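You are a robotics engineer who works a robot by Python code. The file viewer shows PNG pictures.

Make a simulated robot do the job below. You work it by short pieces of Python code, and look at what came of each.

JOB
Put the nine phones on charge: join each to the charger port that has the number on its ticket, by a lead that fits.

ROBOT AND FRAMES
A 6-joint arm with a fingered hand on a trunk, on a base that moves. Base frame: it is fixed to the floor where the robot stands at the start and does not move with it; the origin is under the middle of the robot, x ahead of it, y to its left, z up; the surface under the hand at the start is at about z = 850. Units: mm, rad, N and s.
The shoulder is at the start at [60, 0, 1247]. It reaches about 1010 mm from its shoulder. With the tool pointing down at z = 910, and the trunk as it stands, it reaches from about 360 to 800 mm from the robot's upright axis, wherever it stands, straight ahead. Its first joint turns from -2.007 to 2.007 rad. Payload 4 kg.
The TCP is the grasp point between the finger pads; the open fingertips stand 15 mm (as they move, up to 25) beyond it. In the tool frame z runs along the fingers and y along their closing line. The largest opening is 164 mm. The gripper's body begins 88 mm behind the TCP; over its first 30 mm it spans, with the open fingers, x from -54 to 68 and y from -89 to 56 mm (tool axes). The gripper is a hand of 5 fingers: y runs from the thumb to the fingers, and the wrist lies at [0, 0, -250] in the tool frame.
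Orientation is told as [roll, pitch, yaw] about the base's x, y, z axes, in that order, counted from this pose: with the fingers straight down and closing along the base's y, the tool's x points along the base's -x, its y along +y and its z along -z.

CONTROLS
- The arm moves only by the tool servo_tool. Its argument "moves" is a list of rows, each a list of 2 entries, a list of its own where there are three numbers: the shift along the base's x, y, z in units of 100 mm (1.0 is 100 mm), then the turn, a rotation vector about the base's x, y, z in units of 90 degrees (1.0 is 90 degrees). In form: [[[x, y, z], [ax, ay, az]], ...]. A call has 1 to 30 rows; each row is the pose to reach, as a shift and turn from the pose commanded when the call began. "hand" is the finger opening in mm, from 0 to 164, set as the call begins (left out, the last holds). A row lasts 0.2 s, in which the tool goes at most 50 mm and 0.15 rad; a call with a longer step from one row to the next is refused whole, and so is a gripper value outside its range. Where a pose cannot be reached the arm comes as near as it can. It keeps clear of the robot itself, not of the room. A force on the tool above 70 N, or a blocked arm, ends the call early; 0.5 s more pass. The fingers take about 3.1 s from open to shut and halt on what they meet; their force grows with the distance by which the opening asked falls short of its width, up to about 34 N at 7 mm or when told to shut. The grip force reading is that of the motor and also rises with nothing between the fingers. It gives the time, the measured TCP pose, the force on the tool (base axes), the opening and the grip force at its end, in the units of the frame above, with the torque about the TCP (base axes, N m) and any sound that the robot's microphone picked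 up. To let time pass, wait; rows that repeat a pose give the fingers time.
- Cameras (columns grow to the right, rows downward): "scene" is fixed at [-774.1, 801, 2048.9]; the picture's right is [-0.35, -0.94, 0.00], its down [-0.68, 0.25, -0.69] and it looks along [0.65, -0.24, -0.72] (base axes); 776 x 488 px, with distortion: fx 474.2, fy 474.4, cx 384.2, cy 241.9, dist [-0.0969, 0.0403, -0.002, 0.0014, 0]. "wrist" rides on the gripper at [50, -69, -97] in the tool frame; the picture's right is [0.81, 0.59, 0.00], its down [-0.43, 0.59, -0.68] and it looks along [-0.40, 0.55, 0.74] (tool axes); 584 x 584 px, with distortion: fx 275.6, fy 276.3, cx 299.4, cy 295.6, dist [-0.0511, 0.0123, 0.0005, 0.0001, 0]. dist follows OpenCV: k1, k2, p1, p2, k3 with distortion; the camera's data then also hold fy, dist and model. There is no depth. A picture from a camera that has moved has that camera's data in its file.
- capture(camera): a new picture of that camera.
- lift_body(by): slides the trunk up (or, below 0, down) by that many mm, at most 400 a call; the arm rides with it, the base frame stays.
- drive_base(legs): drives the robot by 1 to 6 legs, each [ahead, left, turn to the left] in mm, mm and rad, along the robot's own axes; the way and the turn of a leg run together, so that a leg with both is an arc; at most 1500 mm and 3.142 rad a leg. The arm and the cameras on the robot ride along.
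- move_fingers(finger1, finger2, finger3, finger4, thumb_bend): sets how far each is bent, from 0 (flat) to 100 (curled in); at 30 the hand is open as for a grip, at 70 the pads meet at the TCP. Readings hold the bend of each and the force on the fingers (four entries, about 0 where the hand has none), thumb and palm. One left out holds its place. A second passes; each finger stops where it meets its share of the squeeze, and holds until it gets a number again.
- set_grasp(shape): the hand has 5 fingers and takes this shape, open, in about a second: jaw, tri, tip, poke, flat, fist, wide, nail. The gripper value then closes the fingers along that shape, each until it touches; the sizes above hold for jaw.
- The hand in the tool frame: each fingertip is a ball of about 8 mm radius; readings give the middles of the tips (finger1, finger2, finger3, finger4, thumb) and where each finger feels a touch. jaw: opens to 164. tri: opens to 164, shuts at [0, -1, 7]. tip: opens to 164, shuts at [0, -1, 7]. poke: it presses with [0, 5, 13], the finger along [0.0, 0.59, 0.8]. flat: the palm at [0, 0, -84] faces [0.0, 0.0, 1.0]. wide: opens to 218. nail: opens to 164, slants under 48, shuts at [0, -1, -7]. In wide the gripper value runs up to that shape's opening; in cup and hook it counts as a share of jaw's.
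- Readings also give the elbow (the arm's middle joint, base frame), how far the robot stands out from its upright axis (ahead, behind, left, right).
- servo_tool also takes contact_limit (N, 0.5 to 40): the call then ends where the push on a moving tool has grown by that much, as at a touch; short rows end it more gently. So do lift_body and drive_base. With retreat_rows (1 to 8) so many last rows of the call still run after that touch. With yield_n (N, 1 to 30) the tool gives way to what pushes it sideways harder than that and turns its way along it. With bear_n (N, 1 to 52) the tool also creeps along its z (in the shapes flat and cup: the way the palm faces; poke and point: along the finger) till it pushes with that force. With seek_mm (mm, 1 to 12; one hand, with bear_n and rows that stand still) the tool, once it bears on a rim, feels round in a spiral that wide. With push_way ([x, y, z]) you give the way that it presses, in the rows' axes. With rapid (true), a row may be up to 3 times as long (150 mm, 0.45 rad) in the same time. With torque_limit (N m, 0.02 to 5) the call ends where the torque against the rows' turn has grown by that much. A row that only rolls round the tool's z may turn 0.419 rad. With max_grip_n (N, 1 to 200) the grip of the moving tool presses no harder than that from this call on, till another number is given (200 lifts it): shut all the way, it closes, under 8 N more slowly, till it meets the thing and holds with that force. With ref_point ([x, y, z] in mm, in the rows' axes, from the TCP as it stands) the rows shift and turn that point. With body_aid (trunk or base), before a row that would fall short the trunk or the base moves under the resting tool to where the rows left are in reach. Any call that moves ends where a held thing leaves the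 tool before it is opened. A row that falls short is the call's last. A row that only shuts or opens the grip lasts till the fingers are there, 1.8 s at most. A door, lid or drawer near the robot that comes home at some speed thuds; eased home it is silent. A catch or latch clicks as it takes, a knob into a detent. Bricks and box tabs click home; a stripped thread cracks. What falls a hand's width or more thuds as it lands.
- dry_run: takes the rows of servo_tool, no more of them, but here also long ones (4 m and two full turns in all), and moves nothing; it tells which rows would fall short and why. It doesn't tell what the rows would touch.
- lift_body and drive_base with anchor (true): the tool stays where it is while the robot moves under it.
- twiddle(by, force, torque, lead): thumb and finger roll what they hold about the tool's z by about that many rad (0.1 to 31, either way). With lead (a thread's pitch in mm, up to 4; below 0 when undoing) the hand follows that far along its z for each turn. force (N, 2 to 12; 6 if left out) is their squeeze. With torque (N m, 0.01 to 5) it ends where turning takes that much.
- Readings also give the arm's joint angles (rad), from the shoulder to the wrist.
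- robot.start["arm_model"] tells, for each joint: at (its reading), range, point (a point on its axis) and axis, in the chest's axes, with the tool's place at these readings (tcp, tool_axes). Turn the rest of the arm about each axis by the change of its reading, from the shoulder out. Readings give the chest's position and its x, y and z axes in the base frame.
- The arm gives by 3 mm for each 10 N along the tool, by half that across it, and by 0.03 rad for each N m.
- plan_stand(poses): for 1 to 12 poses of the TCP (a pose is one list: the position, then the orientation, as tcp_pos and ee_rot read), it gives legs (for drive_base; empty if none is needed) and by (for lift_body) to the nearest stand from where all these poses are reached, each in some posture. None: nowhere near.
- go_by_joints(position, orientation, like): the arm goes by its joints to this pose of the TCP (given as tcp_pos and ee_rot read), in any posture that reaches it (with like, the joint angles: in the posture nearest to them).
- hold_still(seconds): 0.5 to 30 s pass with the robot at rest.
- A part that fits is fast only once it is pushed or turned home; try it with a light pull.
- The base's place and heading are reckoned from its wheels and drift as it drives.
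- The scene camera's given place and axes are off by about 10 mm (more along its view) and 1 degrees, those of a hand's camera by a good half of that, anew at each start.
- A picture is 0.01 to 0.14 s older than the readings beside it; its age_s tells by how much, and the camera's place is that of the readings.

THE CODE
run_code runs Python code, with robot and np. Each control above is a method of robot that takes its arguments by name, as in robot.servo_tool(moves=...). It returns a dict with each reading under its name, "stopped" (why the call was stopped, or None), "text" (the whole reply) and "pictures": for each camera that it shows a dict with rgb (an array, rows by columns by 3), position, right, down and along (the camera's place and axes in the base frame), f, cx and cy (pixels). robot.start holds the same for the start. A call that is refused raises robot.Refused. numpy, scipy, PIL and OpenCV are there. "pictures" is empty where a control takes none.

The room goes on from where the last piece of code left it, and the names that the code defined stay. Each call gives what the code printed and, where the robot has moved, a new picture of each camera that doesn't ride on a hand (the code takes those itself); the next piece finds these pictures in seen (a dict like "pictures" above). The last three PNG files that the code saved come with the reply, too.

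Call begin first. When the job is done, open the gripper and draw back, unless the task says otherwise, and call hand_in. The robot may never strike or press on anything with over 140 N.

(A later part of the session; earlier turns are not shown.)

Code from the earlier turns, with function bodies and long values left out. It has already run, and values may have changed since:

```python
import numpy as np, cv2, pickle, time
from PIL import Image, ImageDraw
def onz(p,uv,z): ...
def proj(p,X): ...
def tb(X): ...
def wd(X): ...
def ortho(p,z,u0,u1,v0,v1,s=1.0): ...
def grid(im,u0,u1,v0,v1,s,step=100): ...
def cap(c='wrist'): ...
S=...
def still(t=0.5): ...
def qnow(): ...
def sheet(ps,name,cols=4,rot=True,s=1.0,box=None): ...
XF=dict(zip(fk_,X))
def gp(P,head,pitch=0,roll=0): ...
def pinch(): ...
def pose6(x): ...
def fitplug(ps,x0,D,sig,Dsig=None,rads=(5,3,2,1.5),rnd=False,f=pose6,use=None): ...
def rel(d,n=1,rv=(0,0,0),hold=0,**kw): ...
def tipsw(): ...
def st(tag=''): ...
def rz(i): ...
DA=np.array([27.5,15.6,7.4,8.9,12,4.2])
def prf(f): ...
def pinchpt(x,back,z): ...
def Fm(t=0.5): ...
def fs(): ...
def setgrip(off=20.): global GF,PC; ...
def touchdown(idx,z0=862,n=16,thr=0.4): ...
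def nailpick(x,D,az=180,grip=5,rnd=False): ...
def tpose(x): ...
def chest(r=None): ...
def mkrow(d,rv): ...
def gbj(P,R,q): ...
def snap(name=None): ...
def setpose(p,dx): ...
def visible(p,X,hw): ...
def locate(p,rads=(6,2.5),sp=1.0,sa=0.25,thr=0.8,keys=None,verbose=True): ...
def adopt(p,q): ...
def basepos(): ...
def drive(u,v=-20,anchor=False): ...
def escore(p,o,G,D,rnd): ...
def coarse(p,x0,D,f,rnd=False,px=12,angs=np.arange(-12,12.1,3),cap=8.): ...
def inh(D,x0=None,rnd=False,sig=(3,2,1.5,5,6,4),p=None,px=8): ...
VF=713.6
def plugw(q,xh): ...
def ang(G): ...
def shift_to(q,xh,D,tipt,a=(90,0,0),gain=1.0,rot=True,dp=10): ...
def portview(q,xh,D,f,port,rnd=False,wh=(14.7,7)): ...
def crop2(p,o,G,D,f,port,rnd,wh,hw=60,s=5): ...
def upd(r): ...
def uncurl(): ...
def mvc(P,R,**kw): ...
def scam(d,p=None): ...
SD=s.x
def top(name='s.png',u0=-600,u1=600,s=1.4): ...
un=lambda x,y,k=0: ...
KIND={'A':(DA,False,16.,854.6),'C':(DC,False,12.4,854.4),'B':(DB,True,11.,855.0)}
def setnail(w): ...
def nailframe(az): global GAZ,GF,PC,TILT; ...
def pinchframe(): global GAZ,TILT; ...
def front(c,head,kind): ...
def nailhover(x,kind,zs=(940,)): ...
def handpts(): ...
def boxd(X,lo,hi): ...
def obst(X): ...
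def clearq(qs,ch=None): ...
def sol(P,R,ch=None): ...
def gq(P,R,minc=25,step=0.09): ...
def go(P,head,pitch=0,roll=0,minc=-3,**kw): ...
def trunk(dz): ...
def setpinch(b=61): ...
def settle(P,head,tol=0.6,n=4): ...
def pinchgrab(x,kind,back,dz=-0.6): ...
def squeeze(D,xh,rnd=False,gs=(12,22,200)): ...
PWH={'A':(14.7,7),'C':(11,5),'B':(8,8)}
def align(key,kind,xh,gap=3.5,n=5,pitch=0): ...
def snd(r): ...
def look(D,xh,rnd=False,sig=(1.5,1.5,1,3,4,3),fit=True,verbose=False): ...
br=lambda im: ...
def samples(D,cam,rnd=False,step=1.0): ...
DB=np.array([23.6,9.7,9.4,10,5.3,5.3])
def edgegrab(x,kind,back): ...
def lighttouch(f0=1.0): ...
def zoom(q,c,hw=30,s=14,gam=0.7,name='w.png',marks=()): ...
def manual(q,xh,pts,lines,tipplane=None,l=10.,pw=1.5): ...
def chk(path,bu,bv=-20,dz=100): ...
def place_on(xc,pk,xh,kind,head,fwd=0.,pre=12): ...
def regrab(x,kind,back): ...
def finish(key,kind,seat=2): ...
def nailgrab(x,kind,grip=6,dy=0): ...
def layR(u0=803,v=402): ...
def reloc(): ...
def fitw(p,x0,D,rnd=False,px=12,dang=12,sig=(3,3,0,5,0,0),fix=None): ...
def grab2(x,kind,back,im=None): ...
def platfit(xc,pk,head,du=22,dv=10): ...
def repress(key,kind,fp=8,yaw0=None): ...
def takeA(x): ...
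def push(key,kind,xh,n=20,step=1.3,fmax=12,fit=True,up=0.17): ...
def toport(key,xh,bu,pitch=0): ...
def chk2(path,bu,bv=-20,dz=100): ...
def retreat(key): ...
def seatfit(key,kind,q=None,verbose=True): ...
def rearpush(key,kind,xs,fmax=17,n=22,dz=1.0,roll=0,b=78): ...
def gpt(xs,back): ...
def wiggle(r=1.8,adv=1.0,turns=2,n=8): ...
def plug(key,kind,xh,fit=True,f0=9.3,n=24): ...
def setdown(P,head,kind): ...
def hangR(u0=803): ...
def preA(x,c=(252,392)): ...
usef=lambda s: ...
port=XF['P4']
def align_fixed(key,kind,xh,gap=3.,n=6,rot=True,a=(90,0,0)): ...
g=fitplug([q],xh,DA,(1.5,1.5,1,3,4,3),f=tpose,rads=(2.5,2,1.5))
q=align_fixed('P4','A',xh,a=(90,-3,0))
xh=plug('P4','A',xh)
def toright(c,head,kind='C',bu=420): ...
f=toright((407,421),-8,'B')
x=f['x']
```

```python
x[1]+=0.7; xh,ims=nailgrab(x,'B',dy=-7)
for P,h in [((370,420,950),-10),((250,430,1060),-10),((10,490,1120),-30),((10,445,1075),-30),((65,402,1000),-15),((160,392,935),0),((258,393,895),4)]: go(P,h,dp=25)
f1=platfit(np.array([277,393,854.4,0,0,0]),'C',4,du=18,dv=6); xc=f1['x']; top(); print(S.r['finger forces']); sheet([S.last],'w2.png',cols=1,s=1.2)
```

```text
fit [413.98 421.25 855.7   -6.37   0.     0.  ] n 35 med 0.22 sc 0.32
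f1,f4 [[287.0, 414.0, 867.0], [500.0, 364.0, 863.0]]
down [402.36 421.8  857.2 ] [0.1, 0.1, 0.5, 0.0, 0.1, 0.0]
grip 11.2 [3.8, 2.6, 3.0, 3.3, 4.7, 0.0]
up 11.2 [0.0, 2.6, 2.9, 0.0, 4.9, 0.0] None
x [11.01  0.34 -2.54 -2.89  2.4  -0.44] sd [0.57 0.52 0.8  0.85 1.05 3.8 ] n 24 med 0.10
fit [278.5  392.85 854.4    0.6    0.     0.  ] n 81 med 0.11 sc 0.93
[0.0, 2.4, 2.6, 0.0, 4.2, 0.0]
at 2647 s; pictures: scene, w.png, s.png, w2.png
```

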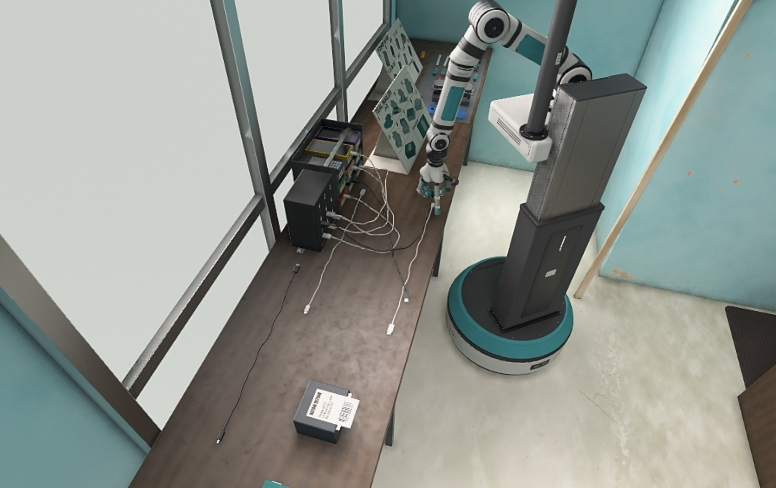

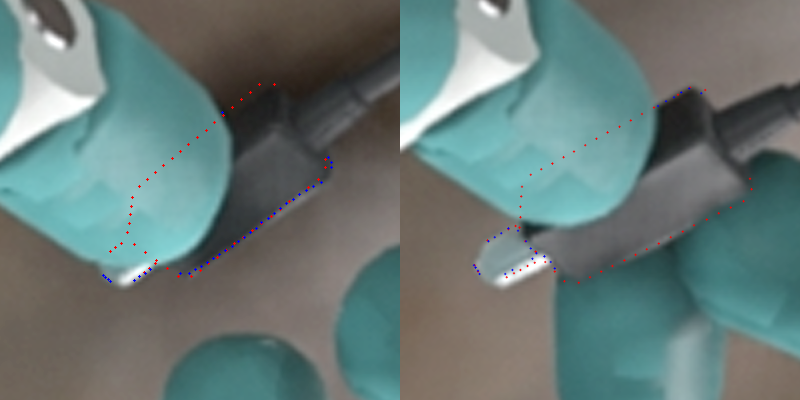

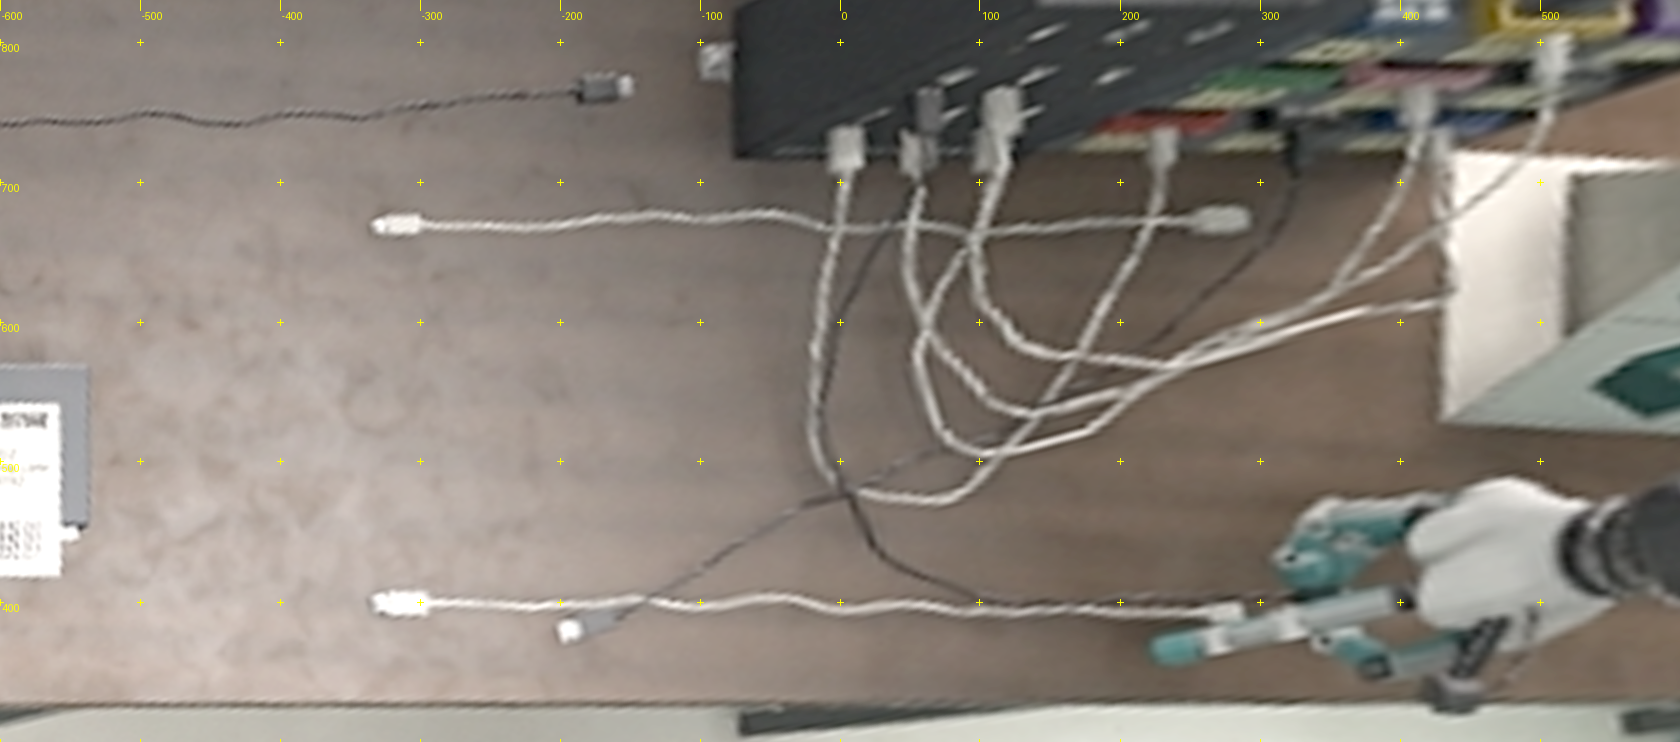

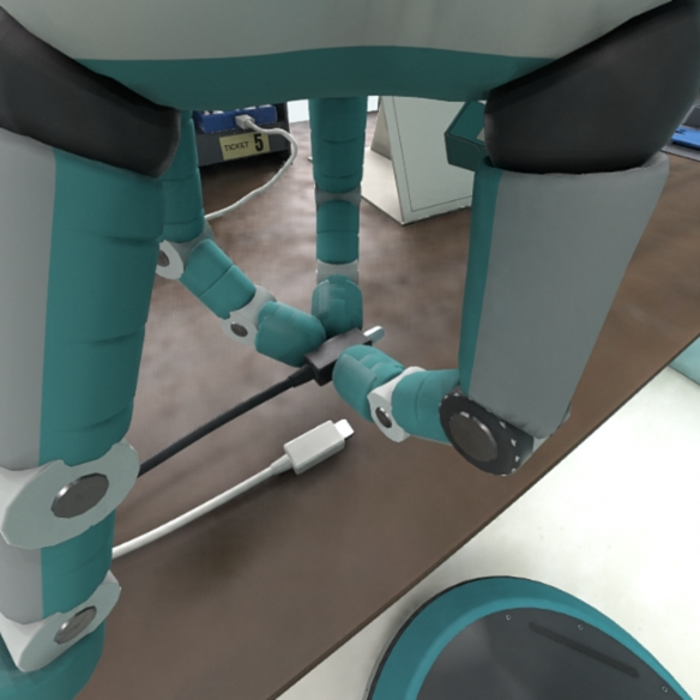

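```python
f,xc=place_on(xc,'C',[11.3,0.2,-2,0,0,0],'B',2,pre=14); x=f['x']
sheet([cv2.resize(f['im'],(600,600))],'w.png',cols=1,rot=False); sheet([S.last],'w2.png',cols=1,s=1.2)
```

```text
fit [278.5  392.26 854.4   -0.23   0.     0.  ] n 34 med 0.06 sc 0.44
placed at [267.06 391.95 863.8 ] want z 865.6 True
fit [277.7  393.67 862.33   4.39   2.4    5.13] n 41 med 0.14 sc 0.43
at 2659 s; pictures: scene, w.png, w2.png
```

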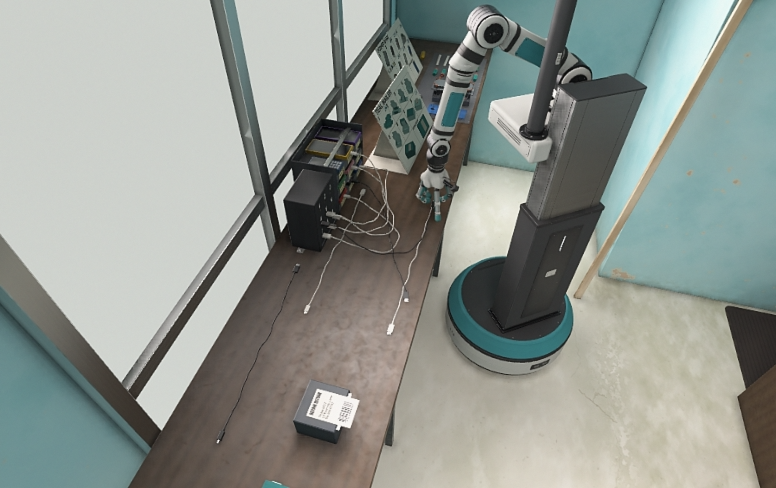

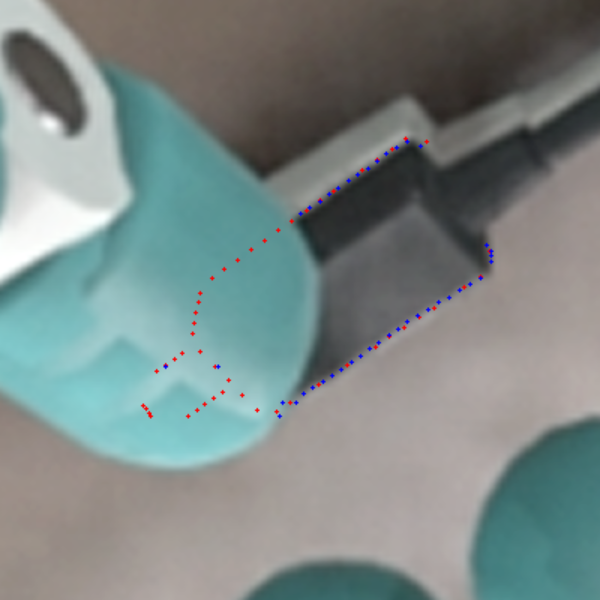

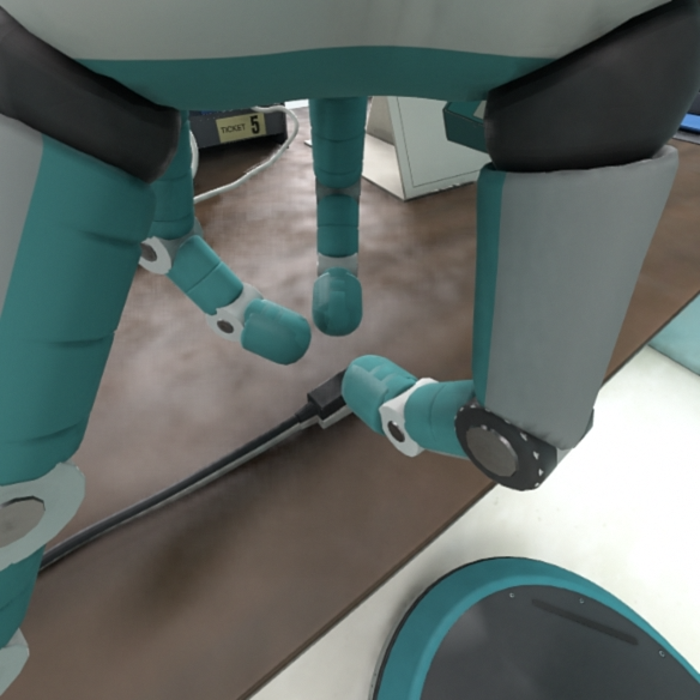

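```python
x[2]=863.1; x[4:]=0; xh=regrab(x,'B',18.5)
```

```text
[61.0, 80.0, 90.0, 61.0, 100.0]
[-1.74  1.01  1.73 -0.61  1.   -0.36]
fit [277.02 392.04 863.1    6.28   0.     0.  ] n 45 med 0.18 sc 0.76
fit [277.86 392.93 863.1    7.37   0.     0.  ] n 67 med 0.34 sc 0.71
err [-0.92 -0.68  0.95] [0.1, 0.1, 0.1, 0.1, 0.0, 0.0]
closed pinch [259.67 391.3  863.  ] F [0.37 0.11 0.01] ff [1.7, 0.1, 0.0, 1.8, 0.0, 0.0] bend [68.0, 80.0, 89.0, 68.0, 100.0] stop None 
lift pinch [257.84 388.41 870.9 ] F [ 0.31  0.22 -0.24] ff [1.6, 0.1, 0.0, 1.8, 0.1, 0.1] bend [68.0, 80.0, 89.0, 68.0, 100.0] stop None 
x [17.29 -0.96  0.19  0.48  1.01  5.58] sd [0.47 0.51 1.28 0.77 1.34 1.38] n 56 med 0.14
[10.8, 0.1, 0.0, 11.0, 0.0, 0.0] [9.04 3.25 5.2 ] [10.49 -2.36  5.9 ] [[5.2, -0.2, 5.6], None, None, [-6.4, -1.7, 4.8], None]
x [13.89 -2.   -0.11 -0.96 -0.7   6.87] sd [0.44 0.49 1.28 0.78 1.14 1.4 ] n 50 med 0.17
at 2701 s; pictures: scene, w.png
```

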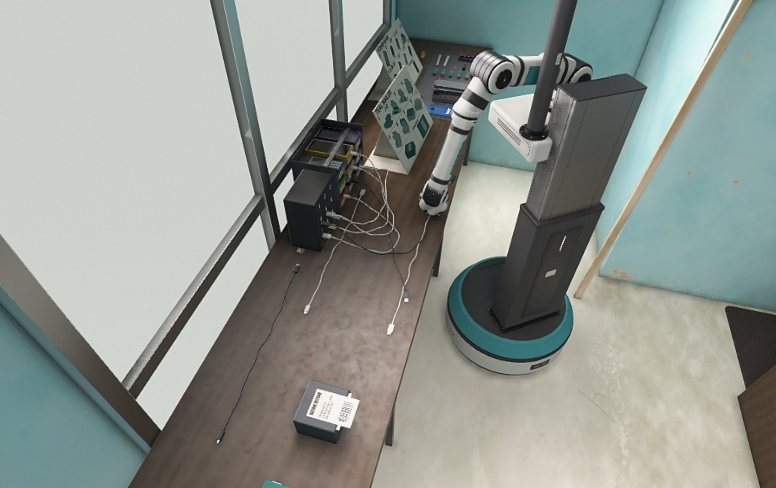

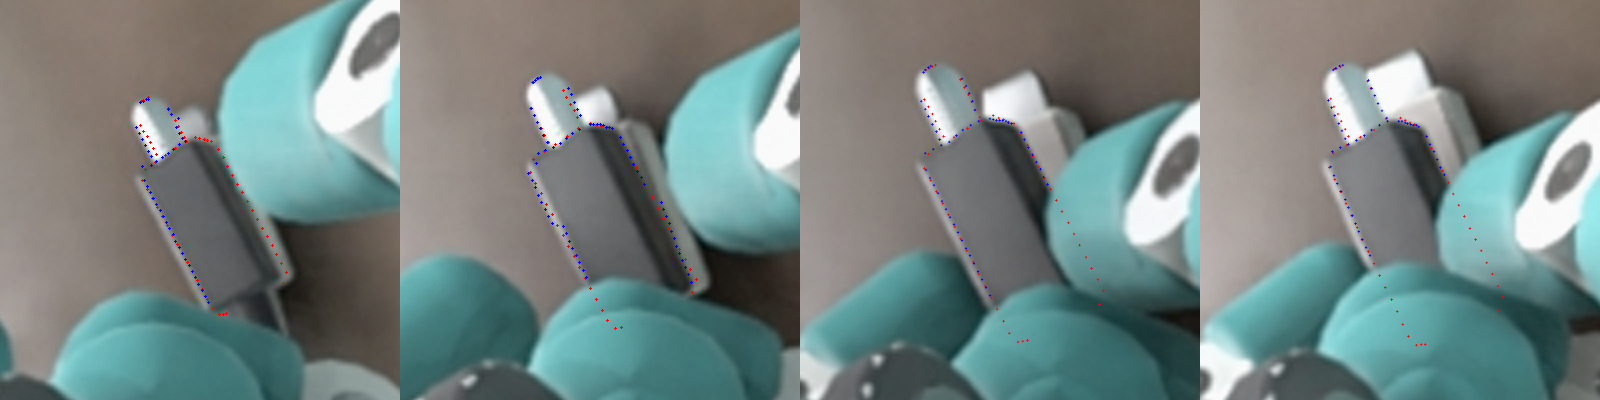

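```python
go((262,400,1000),10); go((200,480,1040),55); drive(520); print(pinch())
go((325,540,1030),90,0,-5,minc=20); go((338,610,1005),90,0,-8,minc=20); reloc(); go((348,655,980),90,0,-8,minc=15,dp=15); reloc()
r=go((359,672,970),90,0,-8,minc=10,dp=4,contact_limit=3); print(r['stopped'],clearq([qnow()])); q=reloc()
f=inh(DB,[14.3,-1.3,-0.6,-1,-1,2],True); print(S.r['finger forces'])
xh=f['x']; zoom(q,proj(q,tpose(xh)[0])[0],hw=35,s=12); sheet([br(f['im'])],'w2.png',cols=1,rot=False)
```

```text
base (array([522.81, -17.67,   0.  ]), np.float64(-0.0029867355639929954)) None
[ 310.93  480.04 1038.  ]
loc ['D8', 'D9', 'T8', 'F3', 'T9', 'T4', 'T7', 'T2'] d [-1.56 -0.01  0.55] [-0.21 -0.11  0.  ] res 0.7
frame corr [ 1.58 -9.08  0.  ] 6.3
loc ['D9', 'T8', 'T3', 'T9', 'F4', 'T4'] d [-0.14 -0.65  0.31] [-0.25 -0.11 -0.01] res 0.8
frame corr [ 1.29 -9.64  0.  ] 6.29
None {'rack': 35.0, 'sign': 25.0, 'printer': 865.0, 'table': 108.0, 'window': 222.0}
loc ['T1', 'T3', 'T9', 'F4', 'T4', 'T2', 'T5'] d [ 0.74  0.97 -0.43] [-0.33 -0.02  0.08] res 1.8
frame corr [ 2.99 -9.18  0.  ] 6.37
x [13.99 -1.63 -0.61 -2.46  5.49  2.5 ] sd [0.41 0.48 1.22 1.14 1.28 2.23] n 41 med 0.16
[10.7, 0.0, 0.0, 10.8, 0.1, 0.0]
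at 2714 s; pictures: scene, w.png, w2.png
```

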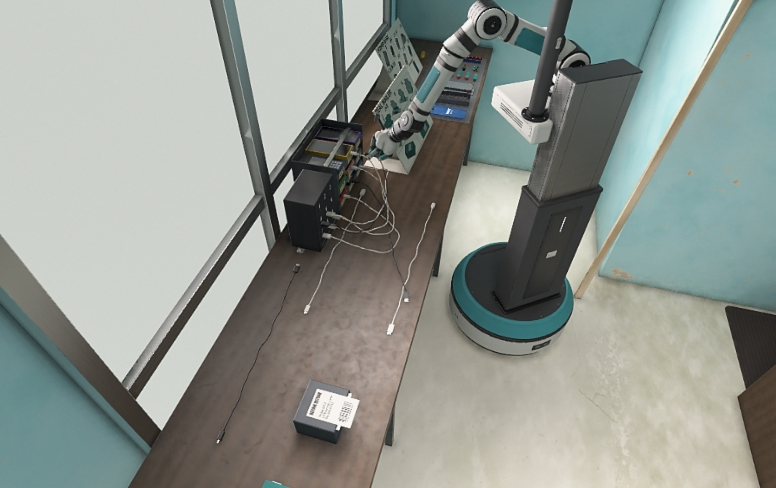

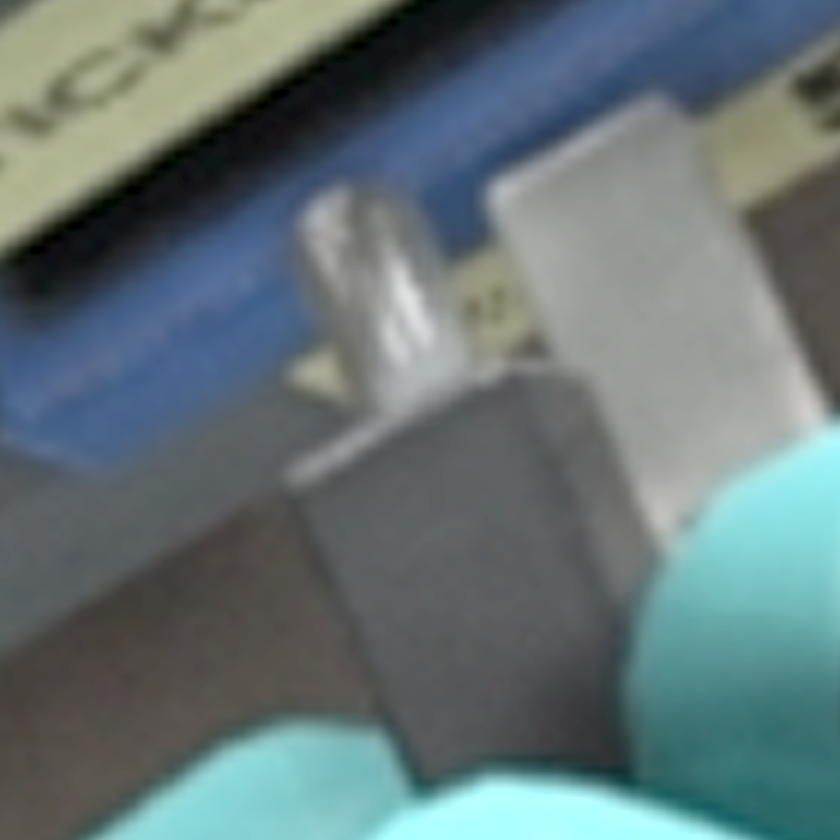

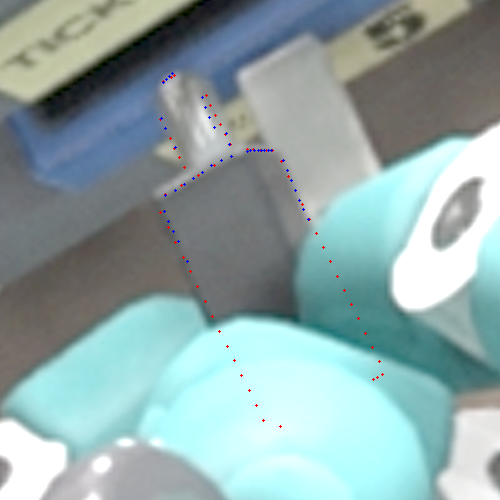

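```python
xh=np.array([14.1,-1.5,-0.7,-1.7,2.5,2.0])
g=fitplug([q],xh,DB,(1.5,0.5,0.4,3,1.0,3),f=tpose,rnd=True,rads=(2.5,2,1.5)); print(g['x'],g['n'],g['med']); xh=g['x']
q=align_fixed('F4','B',xh,a=(90,1.5,-7)); print(clearq([qnow()]))
xh_,outs=push('F4','B',xh,n=9,fmax=3.2,fit=False)
q,ob=locate(snap(),verbose=False); zoom(q,proj(q,wd(XF['F4']))[0],hw=30,s=13); sheet([br(o) for o in outs[:1]+outs[-2:]],'w2.png',cols=3,rot=False)
```

```text
[13.77 -1.68 -0.75 -1.64  3.26  1.97] 43 0.2602401997940045
tip [360.58 695.75 969.74] ang [89.  3. -6.] xh [13.8 -1.7 -0.8 -1.6  3.3  2. ] nf 7 n None F [-0.2  0.2 -0. ] ff 10.9 10.8 0.1
tip [360.74 702.68 968.69] ang [90.  2. -7.] xh [13.8 -1.7 -0.8 -1.6  3.3  2. ] nf 5 n None F [-0.3  0.2 -0.1] ff 10.8 10.8 0.1
tip [362.02 710.73 968.69] ang [90.  1. -7.] xh [13.8 -1.7 -0.8 -1.6  3.3  2. ] nf 4 n None F [-0.3 -0.4 -0.5] ff 10.8 10.8 0.1
tip [361.62 710.98 967.76] ang [90.  1. -7.] xh [13.8 -1.7 -0.8 -1.6  3.3  2. ] nf 4 n None F [-0.2  0.3 -0.3] ff 10.8 10.8 0.0
tip [361.47 710.33 968.87] ang [90.  1. -7.] xh [13.8 -1.7 -0.8 -1.6  3.3  2. ] nf 4 n None F [-0.2 -0.1  0.2] ff 10.8 10.8 0.1
{'rack': 18.0, 'sign': 24.0, 'printer': 870.0, 'table': 109.0, 'window': 205.0}
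tip [361.74 711.89 968.86] ang [90.  1. -7.] xh [13.8 -1.7 -0.8 -1.6  3.3  2. ] nf 4 n None F [-0.6 -0.3 -0.2] ff 10.8 10.8 0.1
tip [361.07 712.91 968.45] ang [90.  1. -7.] xh [13.8 -1.7 -0.8 -1.6  3.3  2. ] nf 4 n None F [ 0.4 -0.1 -0.1] ff 10.8 10.9 0.1
tip [360.88 714.58 968.7 ] ang [90.  1. -7.] xh [13.8 -1.7 -0.8 -1.6  3.3  2. ] nf 4 n None F [-0.2 -0.9  0.1] ff 11.0 11.0 0.1
tip [361.28 714.85 968.92] ang [90.  1. -7.] xh [13.8 -1.7 -0.8 -1.6  3.3  2. ] nf 4 n None F [ 0.1 -1.  -0.1] ff 10.8 11.2 0.1
tip [361.34 715.87 969.11] ang [90.  1. -7.] xh [13.8 -1.7 -0.8 -1.6  3.3  2. ] nf 4 n None F [-1.2 -1.9 -0.4] ff 10.7 11.1 0.1
tip [361.46 717.52 968.85] ang [90.  1. -7.] xh [13.8 -1.7 -0.8 -1.6  3.3  2. ] nf 3 n None F [-1.2 -3.  -0.2] ff 10.7 11.1 0.1
tip [361.11 718.06 968.86] ang [90.  1. -7.] xh [13.8 -1.7 -0.8 -1.6  3.3  2. ] nf 4 n None F [-1.  -3.8 -0.1] ff 10.7 11.0 0.1
at 2728 s; pictures: scene, w.png, w2.png
```

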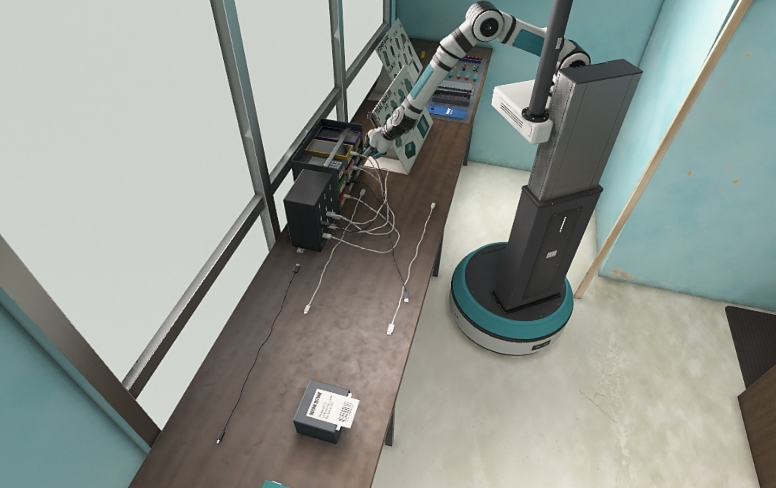

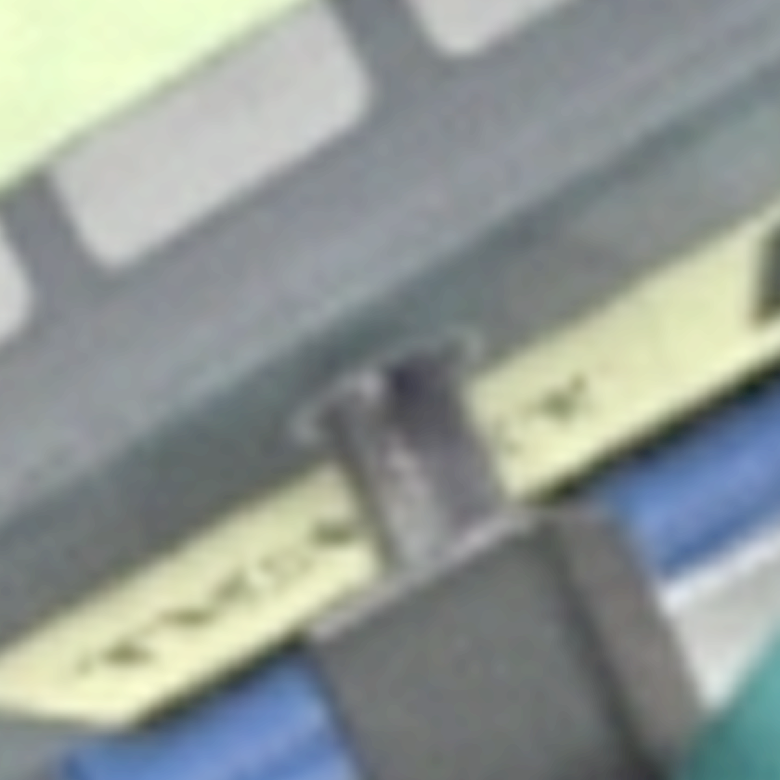

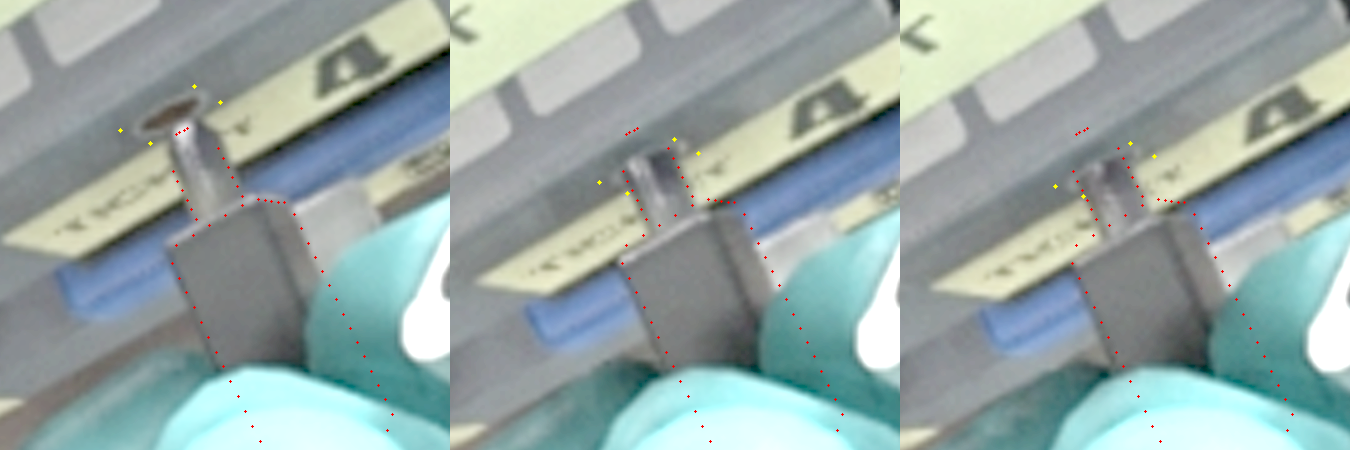

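```python
xh=plug('F4','B',xh,fit=False)
```

```text
tip [360.88 718.79 968.69] ang [90.  1. -7.] xh [13.8 -1.7 -0.8 -1.6  3.3  2. ] nf 6 n None F [-0.9 -4.4 -0. ] ff 10.8 11.0 0.1
tip [361.19 719.68 968.42] ang [90.  1. -7.] xh [13.8 -1.7 -0.8 -1.6  3.3  2. ] nf 5 n None F [-1.  -4.8  0.2] ff 10.8 11.0 0.1
tip [360.82 720.76 968.44] ang [90.  1. -7.] xh [13.8 -1.7 -0.8 -1.6  3.3  2. ] nf 5 n None F [-1.4 -6.   0.5] ff 11.0 11.4 0.1
tip [360.5  721.95 968.55] ang [90.  1. -7.] xh [13.8 -1.7 -0.8 -1.6  3.3  2. ] nf 5 n None F [-1.5 -7.   0.3] ff 11.4 11.4 0.1
tip [360.8  722.84 968.95] ang [90.  1. -7.] xh [13.8 -1.7 -0.8 -1.6  3.3  2. ] nf 6 n None F [-2.  -8.5  0. ] ff 11.6 11.6 0.1
tip [360.85 723.77 969.79] ang [90.  1. -7.] xh [13.8 -1.7 -0.8 -1.6  3.3  2. ] nf 5 n None F [-1.7 -8.9  0. ] ff 12.0 11.7 0.1
tip [361.35 724.53 969.37] ang [90.  1. -7.] xh [13.8 -1.7 -0.8 -1.6  3.3  2. ] nf 5 n None F [-2.  -9.6  0.1] ff 11.9 11.9 0.1
wiggle [-1.71 -9.32  0.24] [12.3, 0.1, 0.1, 12.3, 0.1, 0.1] False
wiggle [-1.   -9.05  0.08] [13.0, 0.1, 0.0, 12.4, 0.1, 0.1] False
   SOUND ['heard: snap']
wiggle [-1.51 -8.44 -0.36] [12.5, 0.0, 0.0, 12.4, 0.0, 0.0] True
SNAP True
seat [-1.38 -9.37 -0.34] [12.6, 0.0, 0.0, 12.4, 0.0, 0.0]
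pull [-0.05  2.24 -2.05] [10.5, 0.1, 0.1, 11.4, 0.1, 0.0]
before release [-0.17 -1.53 -1.14]
F4 seated [360.64 713.54 968.47  88.17  -1.65  -7.14] n 43 med 0.16 | all [(np.float64(713.5), 43, 0.16), (np.float64(712.8), 28, 0.21), (np.float64(712.4), 26, 0.2), (np.float64(710.9), 18, 0.27)]
at 2769 s; pictures: scene, w2.png, s.png
```

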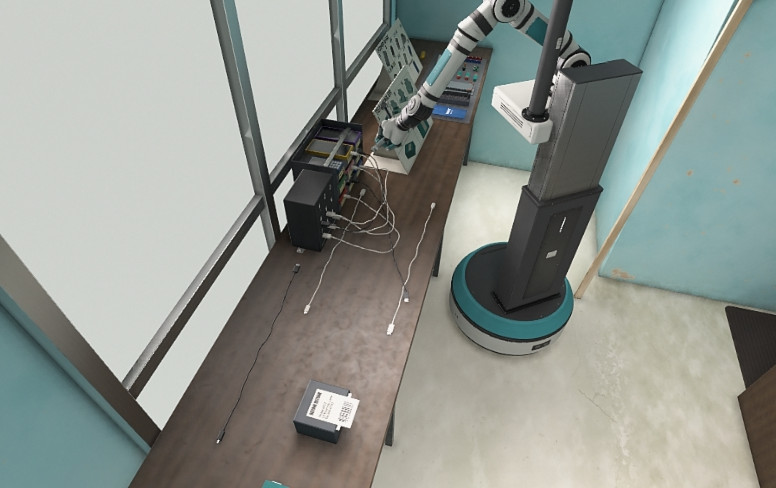

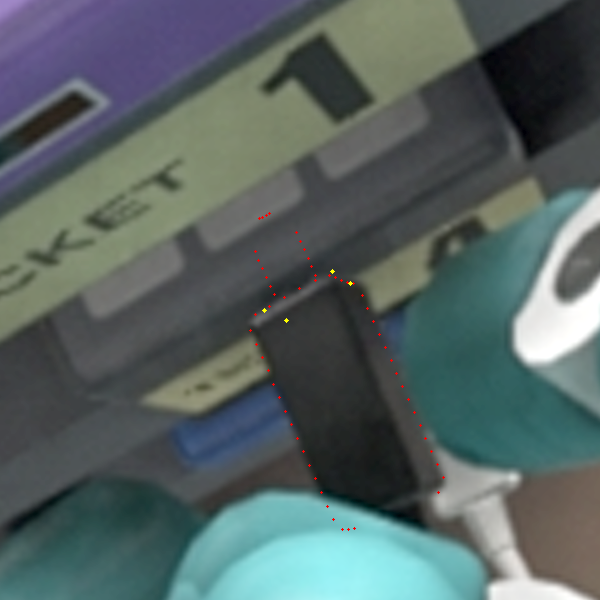

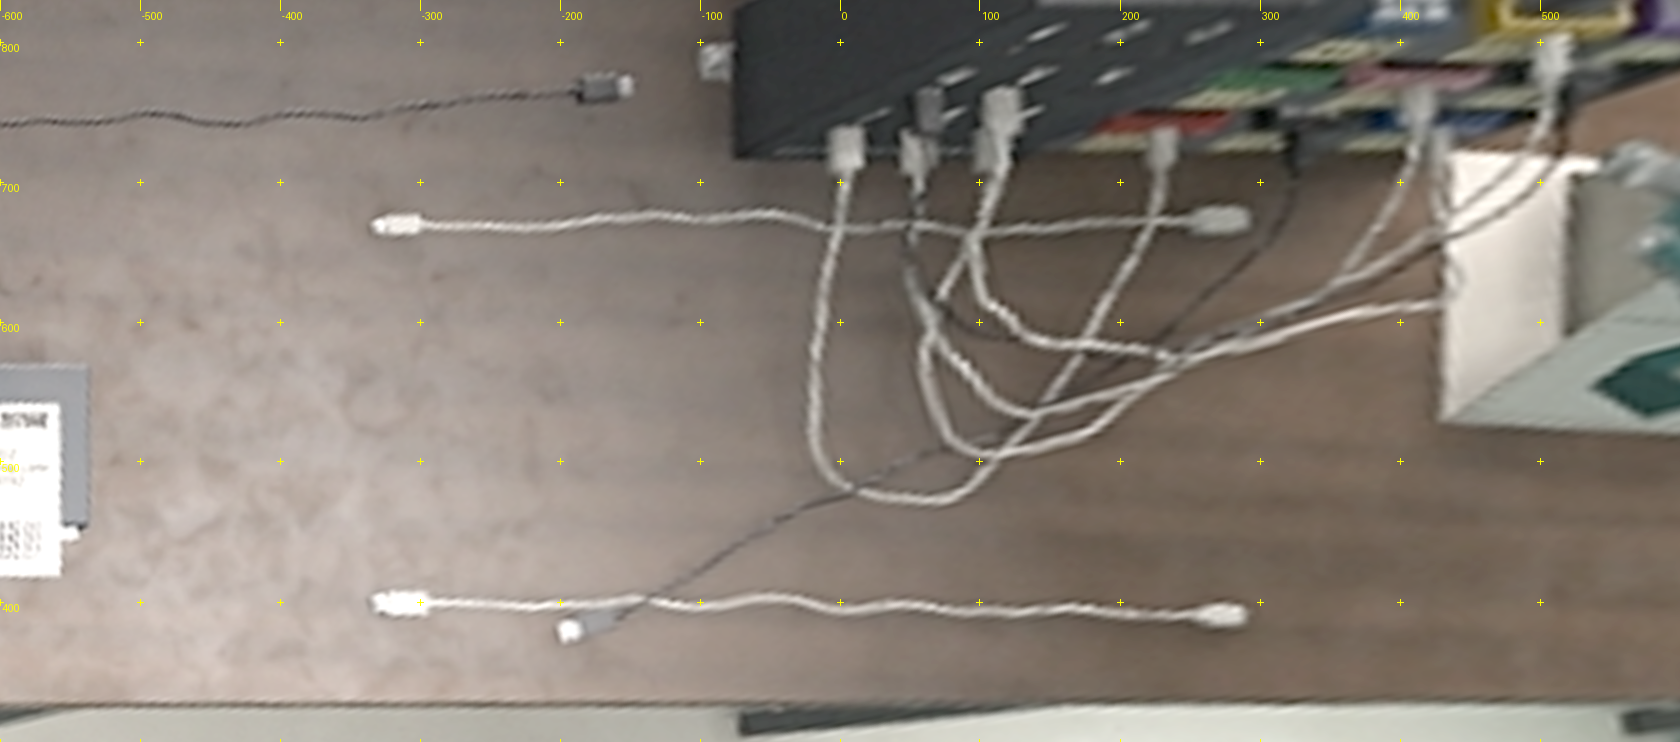

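```python
go((325,560,1080),88,0,-4,minc=15); go((260,520,1130),85)
setnail(10.); nailframe(180); gq(*gp((300,520,1150),180)); drive(-200); trunk(60); still(); p=snap(); print(pinch(),S.r['stands out'])
ps=scam(SD,cap('scene'))
for uv in [(400,487),(550,487),(700,487),(735,395),(580,297)]: print(uv,tb(onz(ps,np.array(uv),0)))
im=ortho(p,0,-2200,0,-1000,600,0.5); Image.fromarray(im).save('w.png'); sheet([p],'w2.png',cols=1,s=1.4); top('s.png',-1100,-100,1.4)
```

```text
base (array([-196.67,  -16.33,    0.  ]), np.float64(-0.008781613822231443)) None
[-417.86  521.81 1149.85] [308.0, 324.0, 675.0, 312.0]
(400, 487) [[-501.49  288.22    0.  ]]
(550, 487) [[-338.38 -311.41    0.  ]]
(700, 487) [[-179.53 -930.83    0.  ]]
(735, 395) [[  312.62 -1169.18     0.  ]]
(580, 297) [[ 721.93 -425.17    0.  ]]
at 2795 s; pictures: scene, w.png, w2.png, s.png
```

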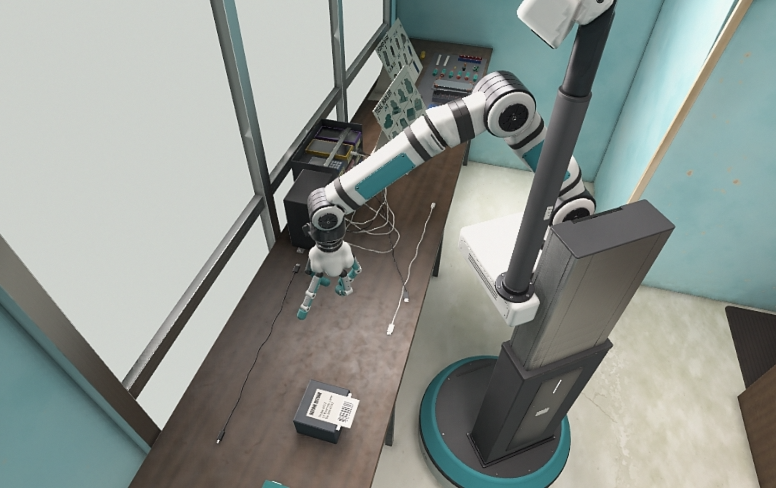

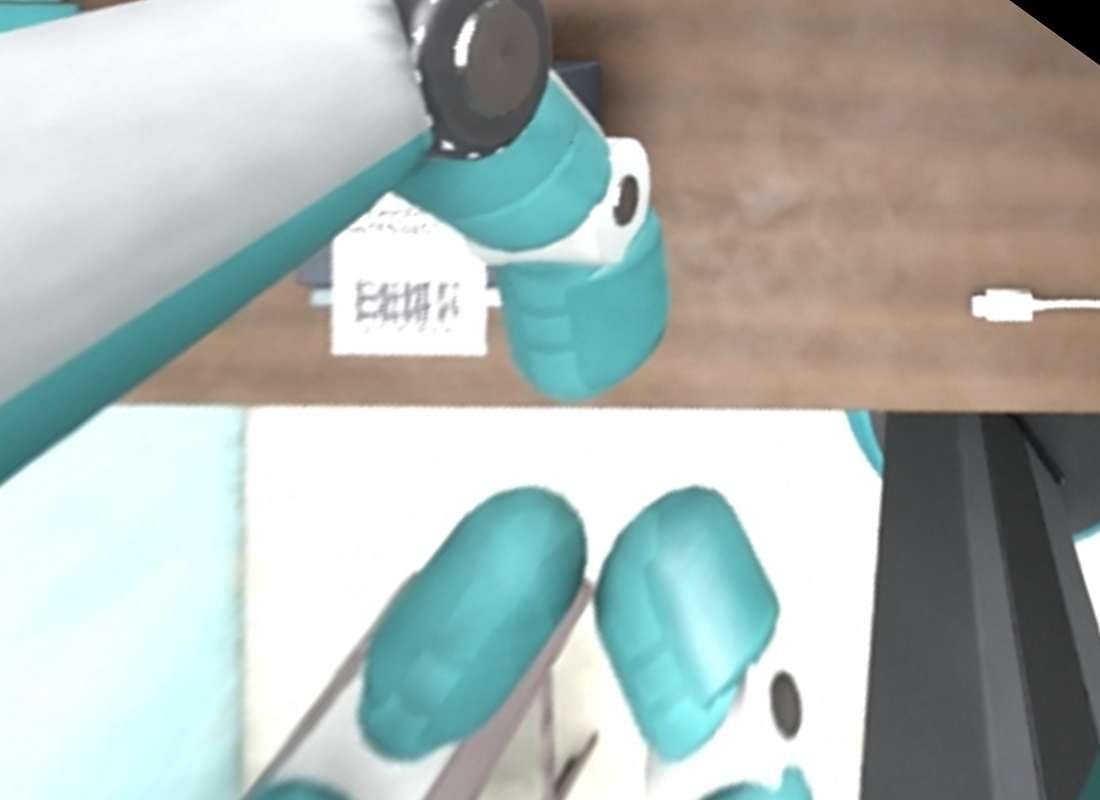

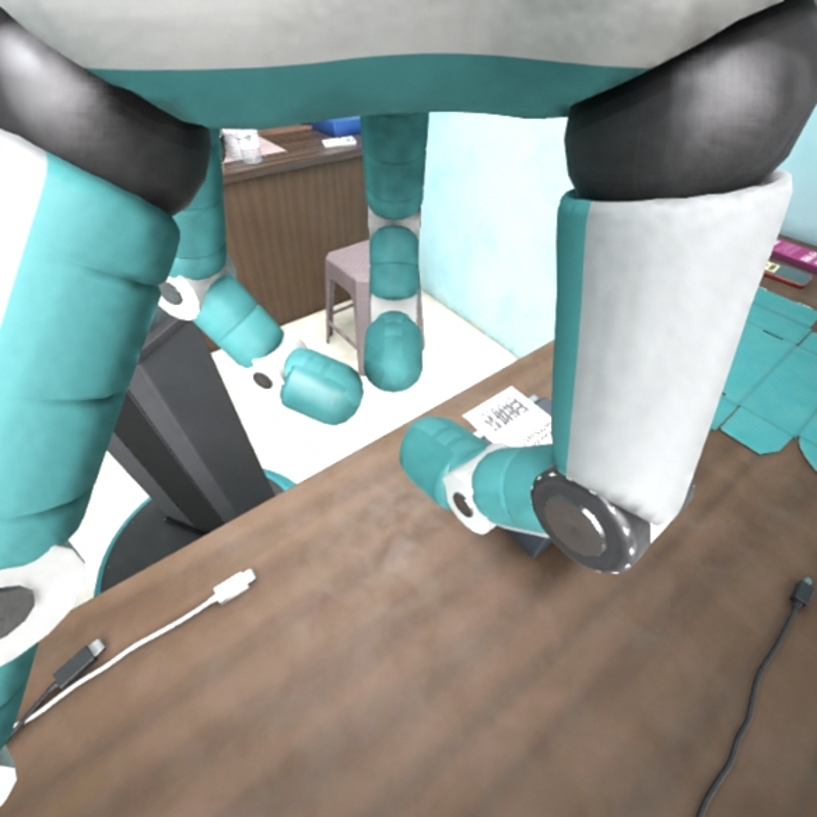

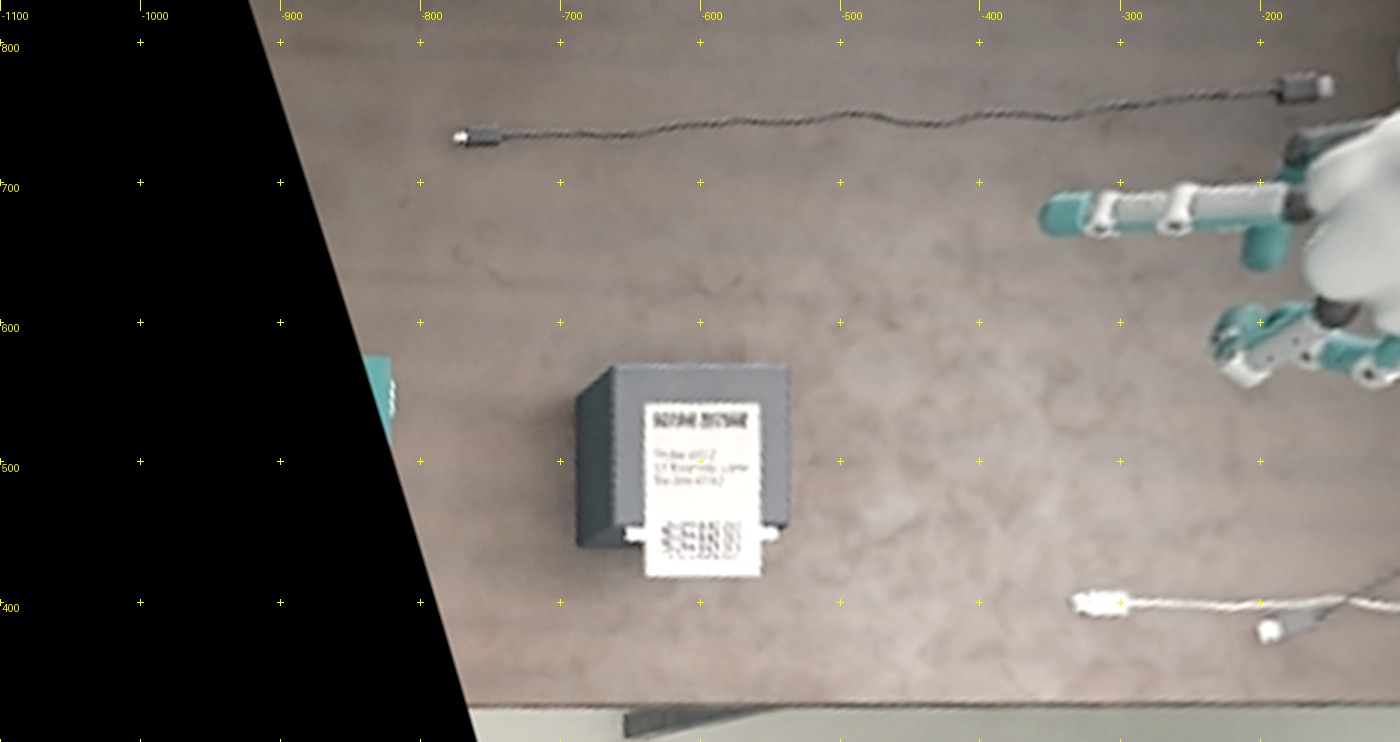

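```python
go((-330,600,1100),180); drive(-650); trunk(20); print(pinch(),qnow())
print(chk([((-757,731,1000),180),((-757,731,857),180)],basepos()[0][0],basepos()[0][1],20))
x=front((-757,731),180,'B'); go((-770,728,960),180); still(); p=snap()
im=ortho(p,851,-1050,-600,560,880,2.2); grid(im,-1050,-600,560,880,2.2).save('s.png'); sheet([p],'w2.png',cols=1,s=1.3); print(tipsw())
```

```text
base (array([-654.4 ,  -24.93,    0.  ]), np.float64(-0.004781613822231454)) None
[-789.57  594.67 1100.51] [-1.25  0.64  1.5  -0.    1.   -2.84]
({'margin': 0.07, 'step': 0.07, 'end': array([-1.15,  1.48,  0.59,  0.  ,  1.07, -2.94])}, 86.0, array([-1.15,  1.18,  0.79,  0.  ,  1.17, -2.94]), array([-1.15,  1.48,  0.59,  0.  ,  1.07, -2.94]))
[[-656.58  761.95  963.52]
 [-758.47  710.23  960.33]
 [-780.27  710.13  961.  ]
 [-881.98  761.32  964.2 ]
 [-769.37  743.33  960.68]]
at 2804 s; pictures: scene, s.png, w2.png
```

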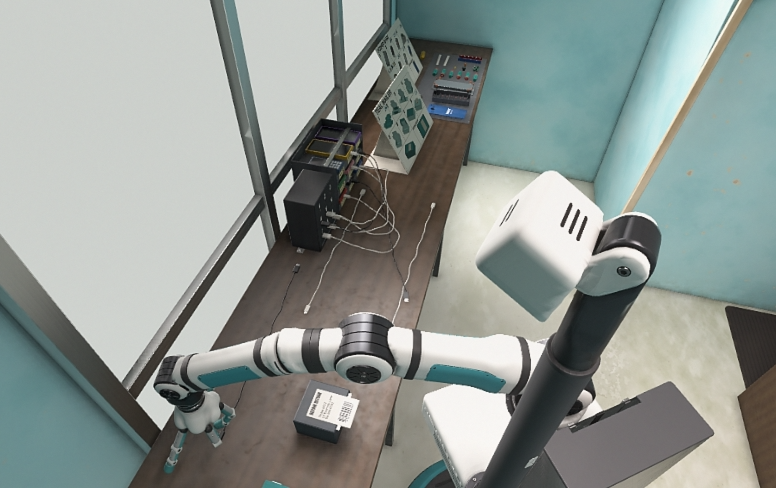

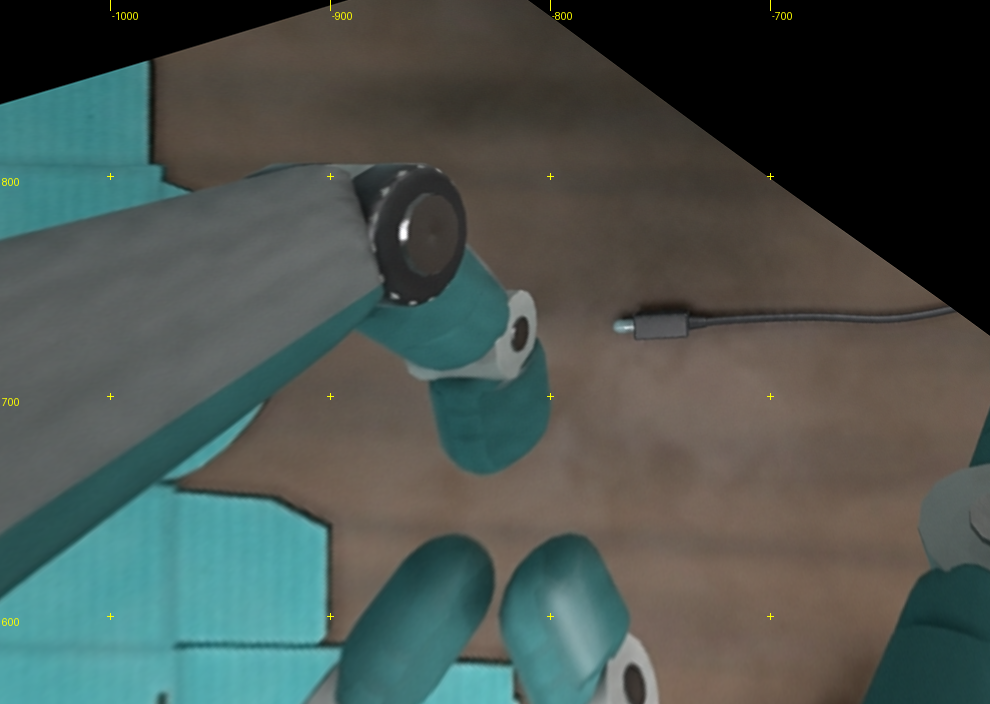

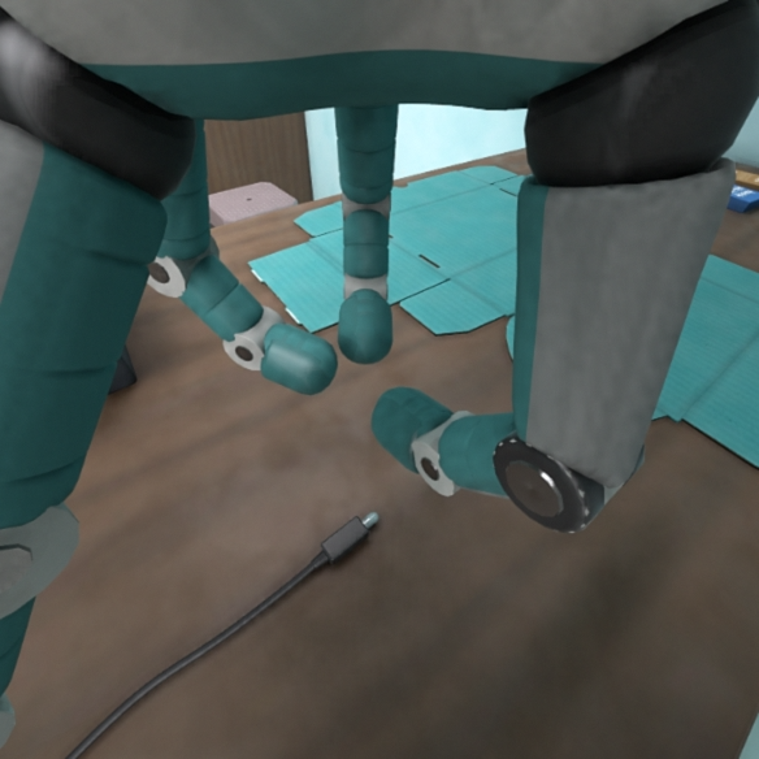

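```python
trunk(-10); x=front((-749,732),180,'B'); go(pinchpt(x,12,905)+[-12,0,0],178); still(); f=fitw(snap(),x,DB,True,px=8,dang=6); x=f['x']; sheet([f['im']],'w2.png',cols=1,rot=False)
assert np.linalg.norm(x[:2]-[-761,732])<5
xh,ims=nailgrab(x,'B',grip=8,dy=-3)
go((-720,690,1000),170,dp=15); go((-640,640,1150),160,dp=15); print(qnow())
upd(robot.lift_body(by=float(1246+205-S.r['chest position'][2]))); print(pinch(),S.r['finger forces'])
```

```text
fit [-759.45  732.97  855.7   183.65    0.      0.  ] n 50 med 0.15 sc 0.47
fit [-760.2   734.33  855.7   185.04    0.      0.  ] n 32 med 0.15 sc 0.27
Traceback (most recent call last):
  File "code186", line 3, in <module>
    xh,ims=nailgrab(x,'B',grip=8,dy=-3)
           ~~~~~~~~^^^^^^^^^^^^^^^^^^^^
  File "code115", line 5, in nailgrab
    go(pinchpt(x,back,865),x[3]+dy); print('f1,f4',tipsw()[[0,3]].round().tolist())
    ~~^^^^^^^^^^^^^^^^^^^^^^^^^^^^^
  File "code58", line 43, in go
    if ti=='no ik' or ti['margin']<0.03 or ti['step']>0.45: raise RuntimeError('path %s'%ti)
                                                            ^^^^^^^^^^^^^^^^^^^^^^^^^^^^^^^^
RuntimeError: path {'margin': 0.02, 'step': 0.05, 'end': array([-1.14,  1.4 ,  0.64,  0.  ,  1.1 , -2.98])}
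at 2808 s; pictures: scene, w2.png
```

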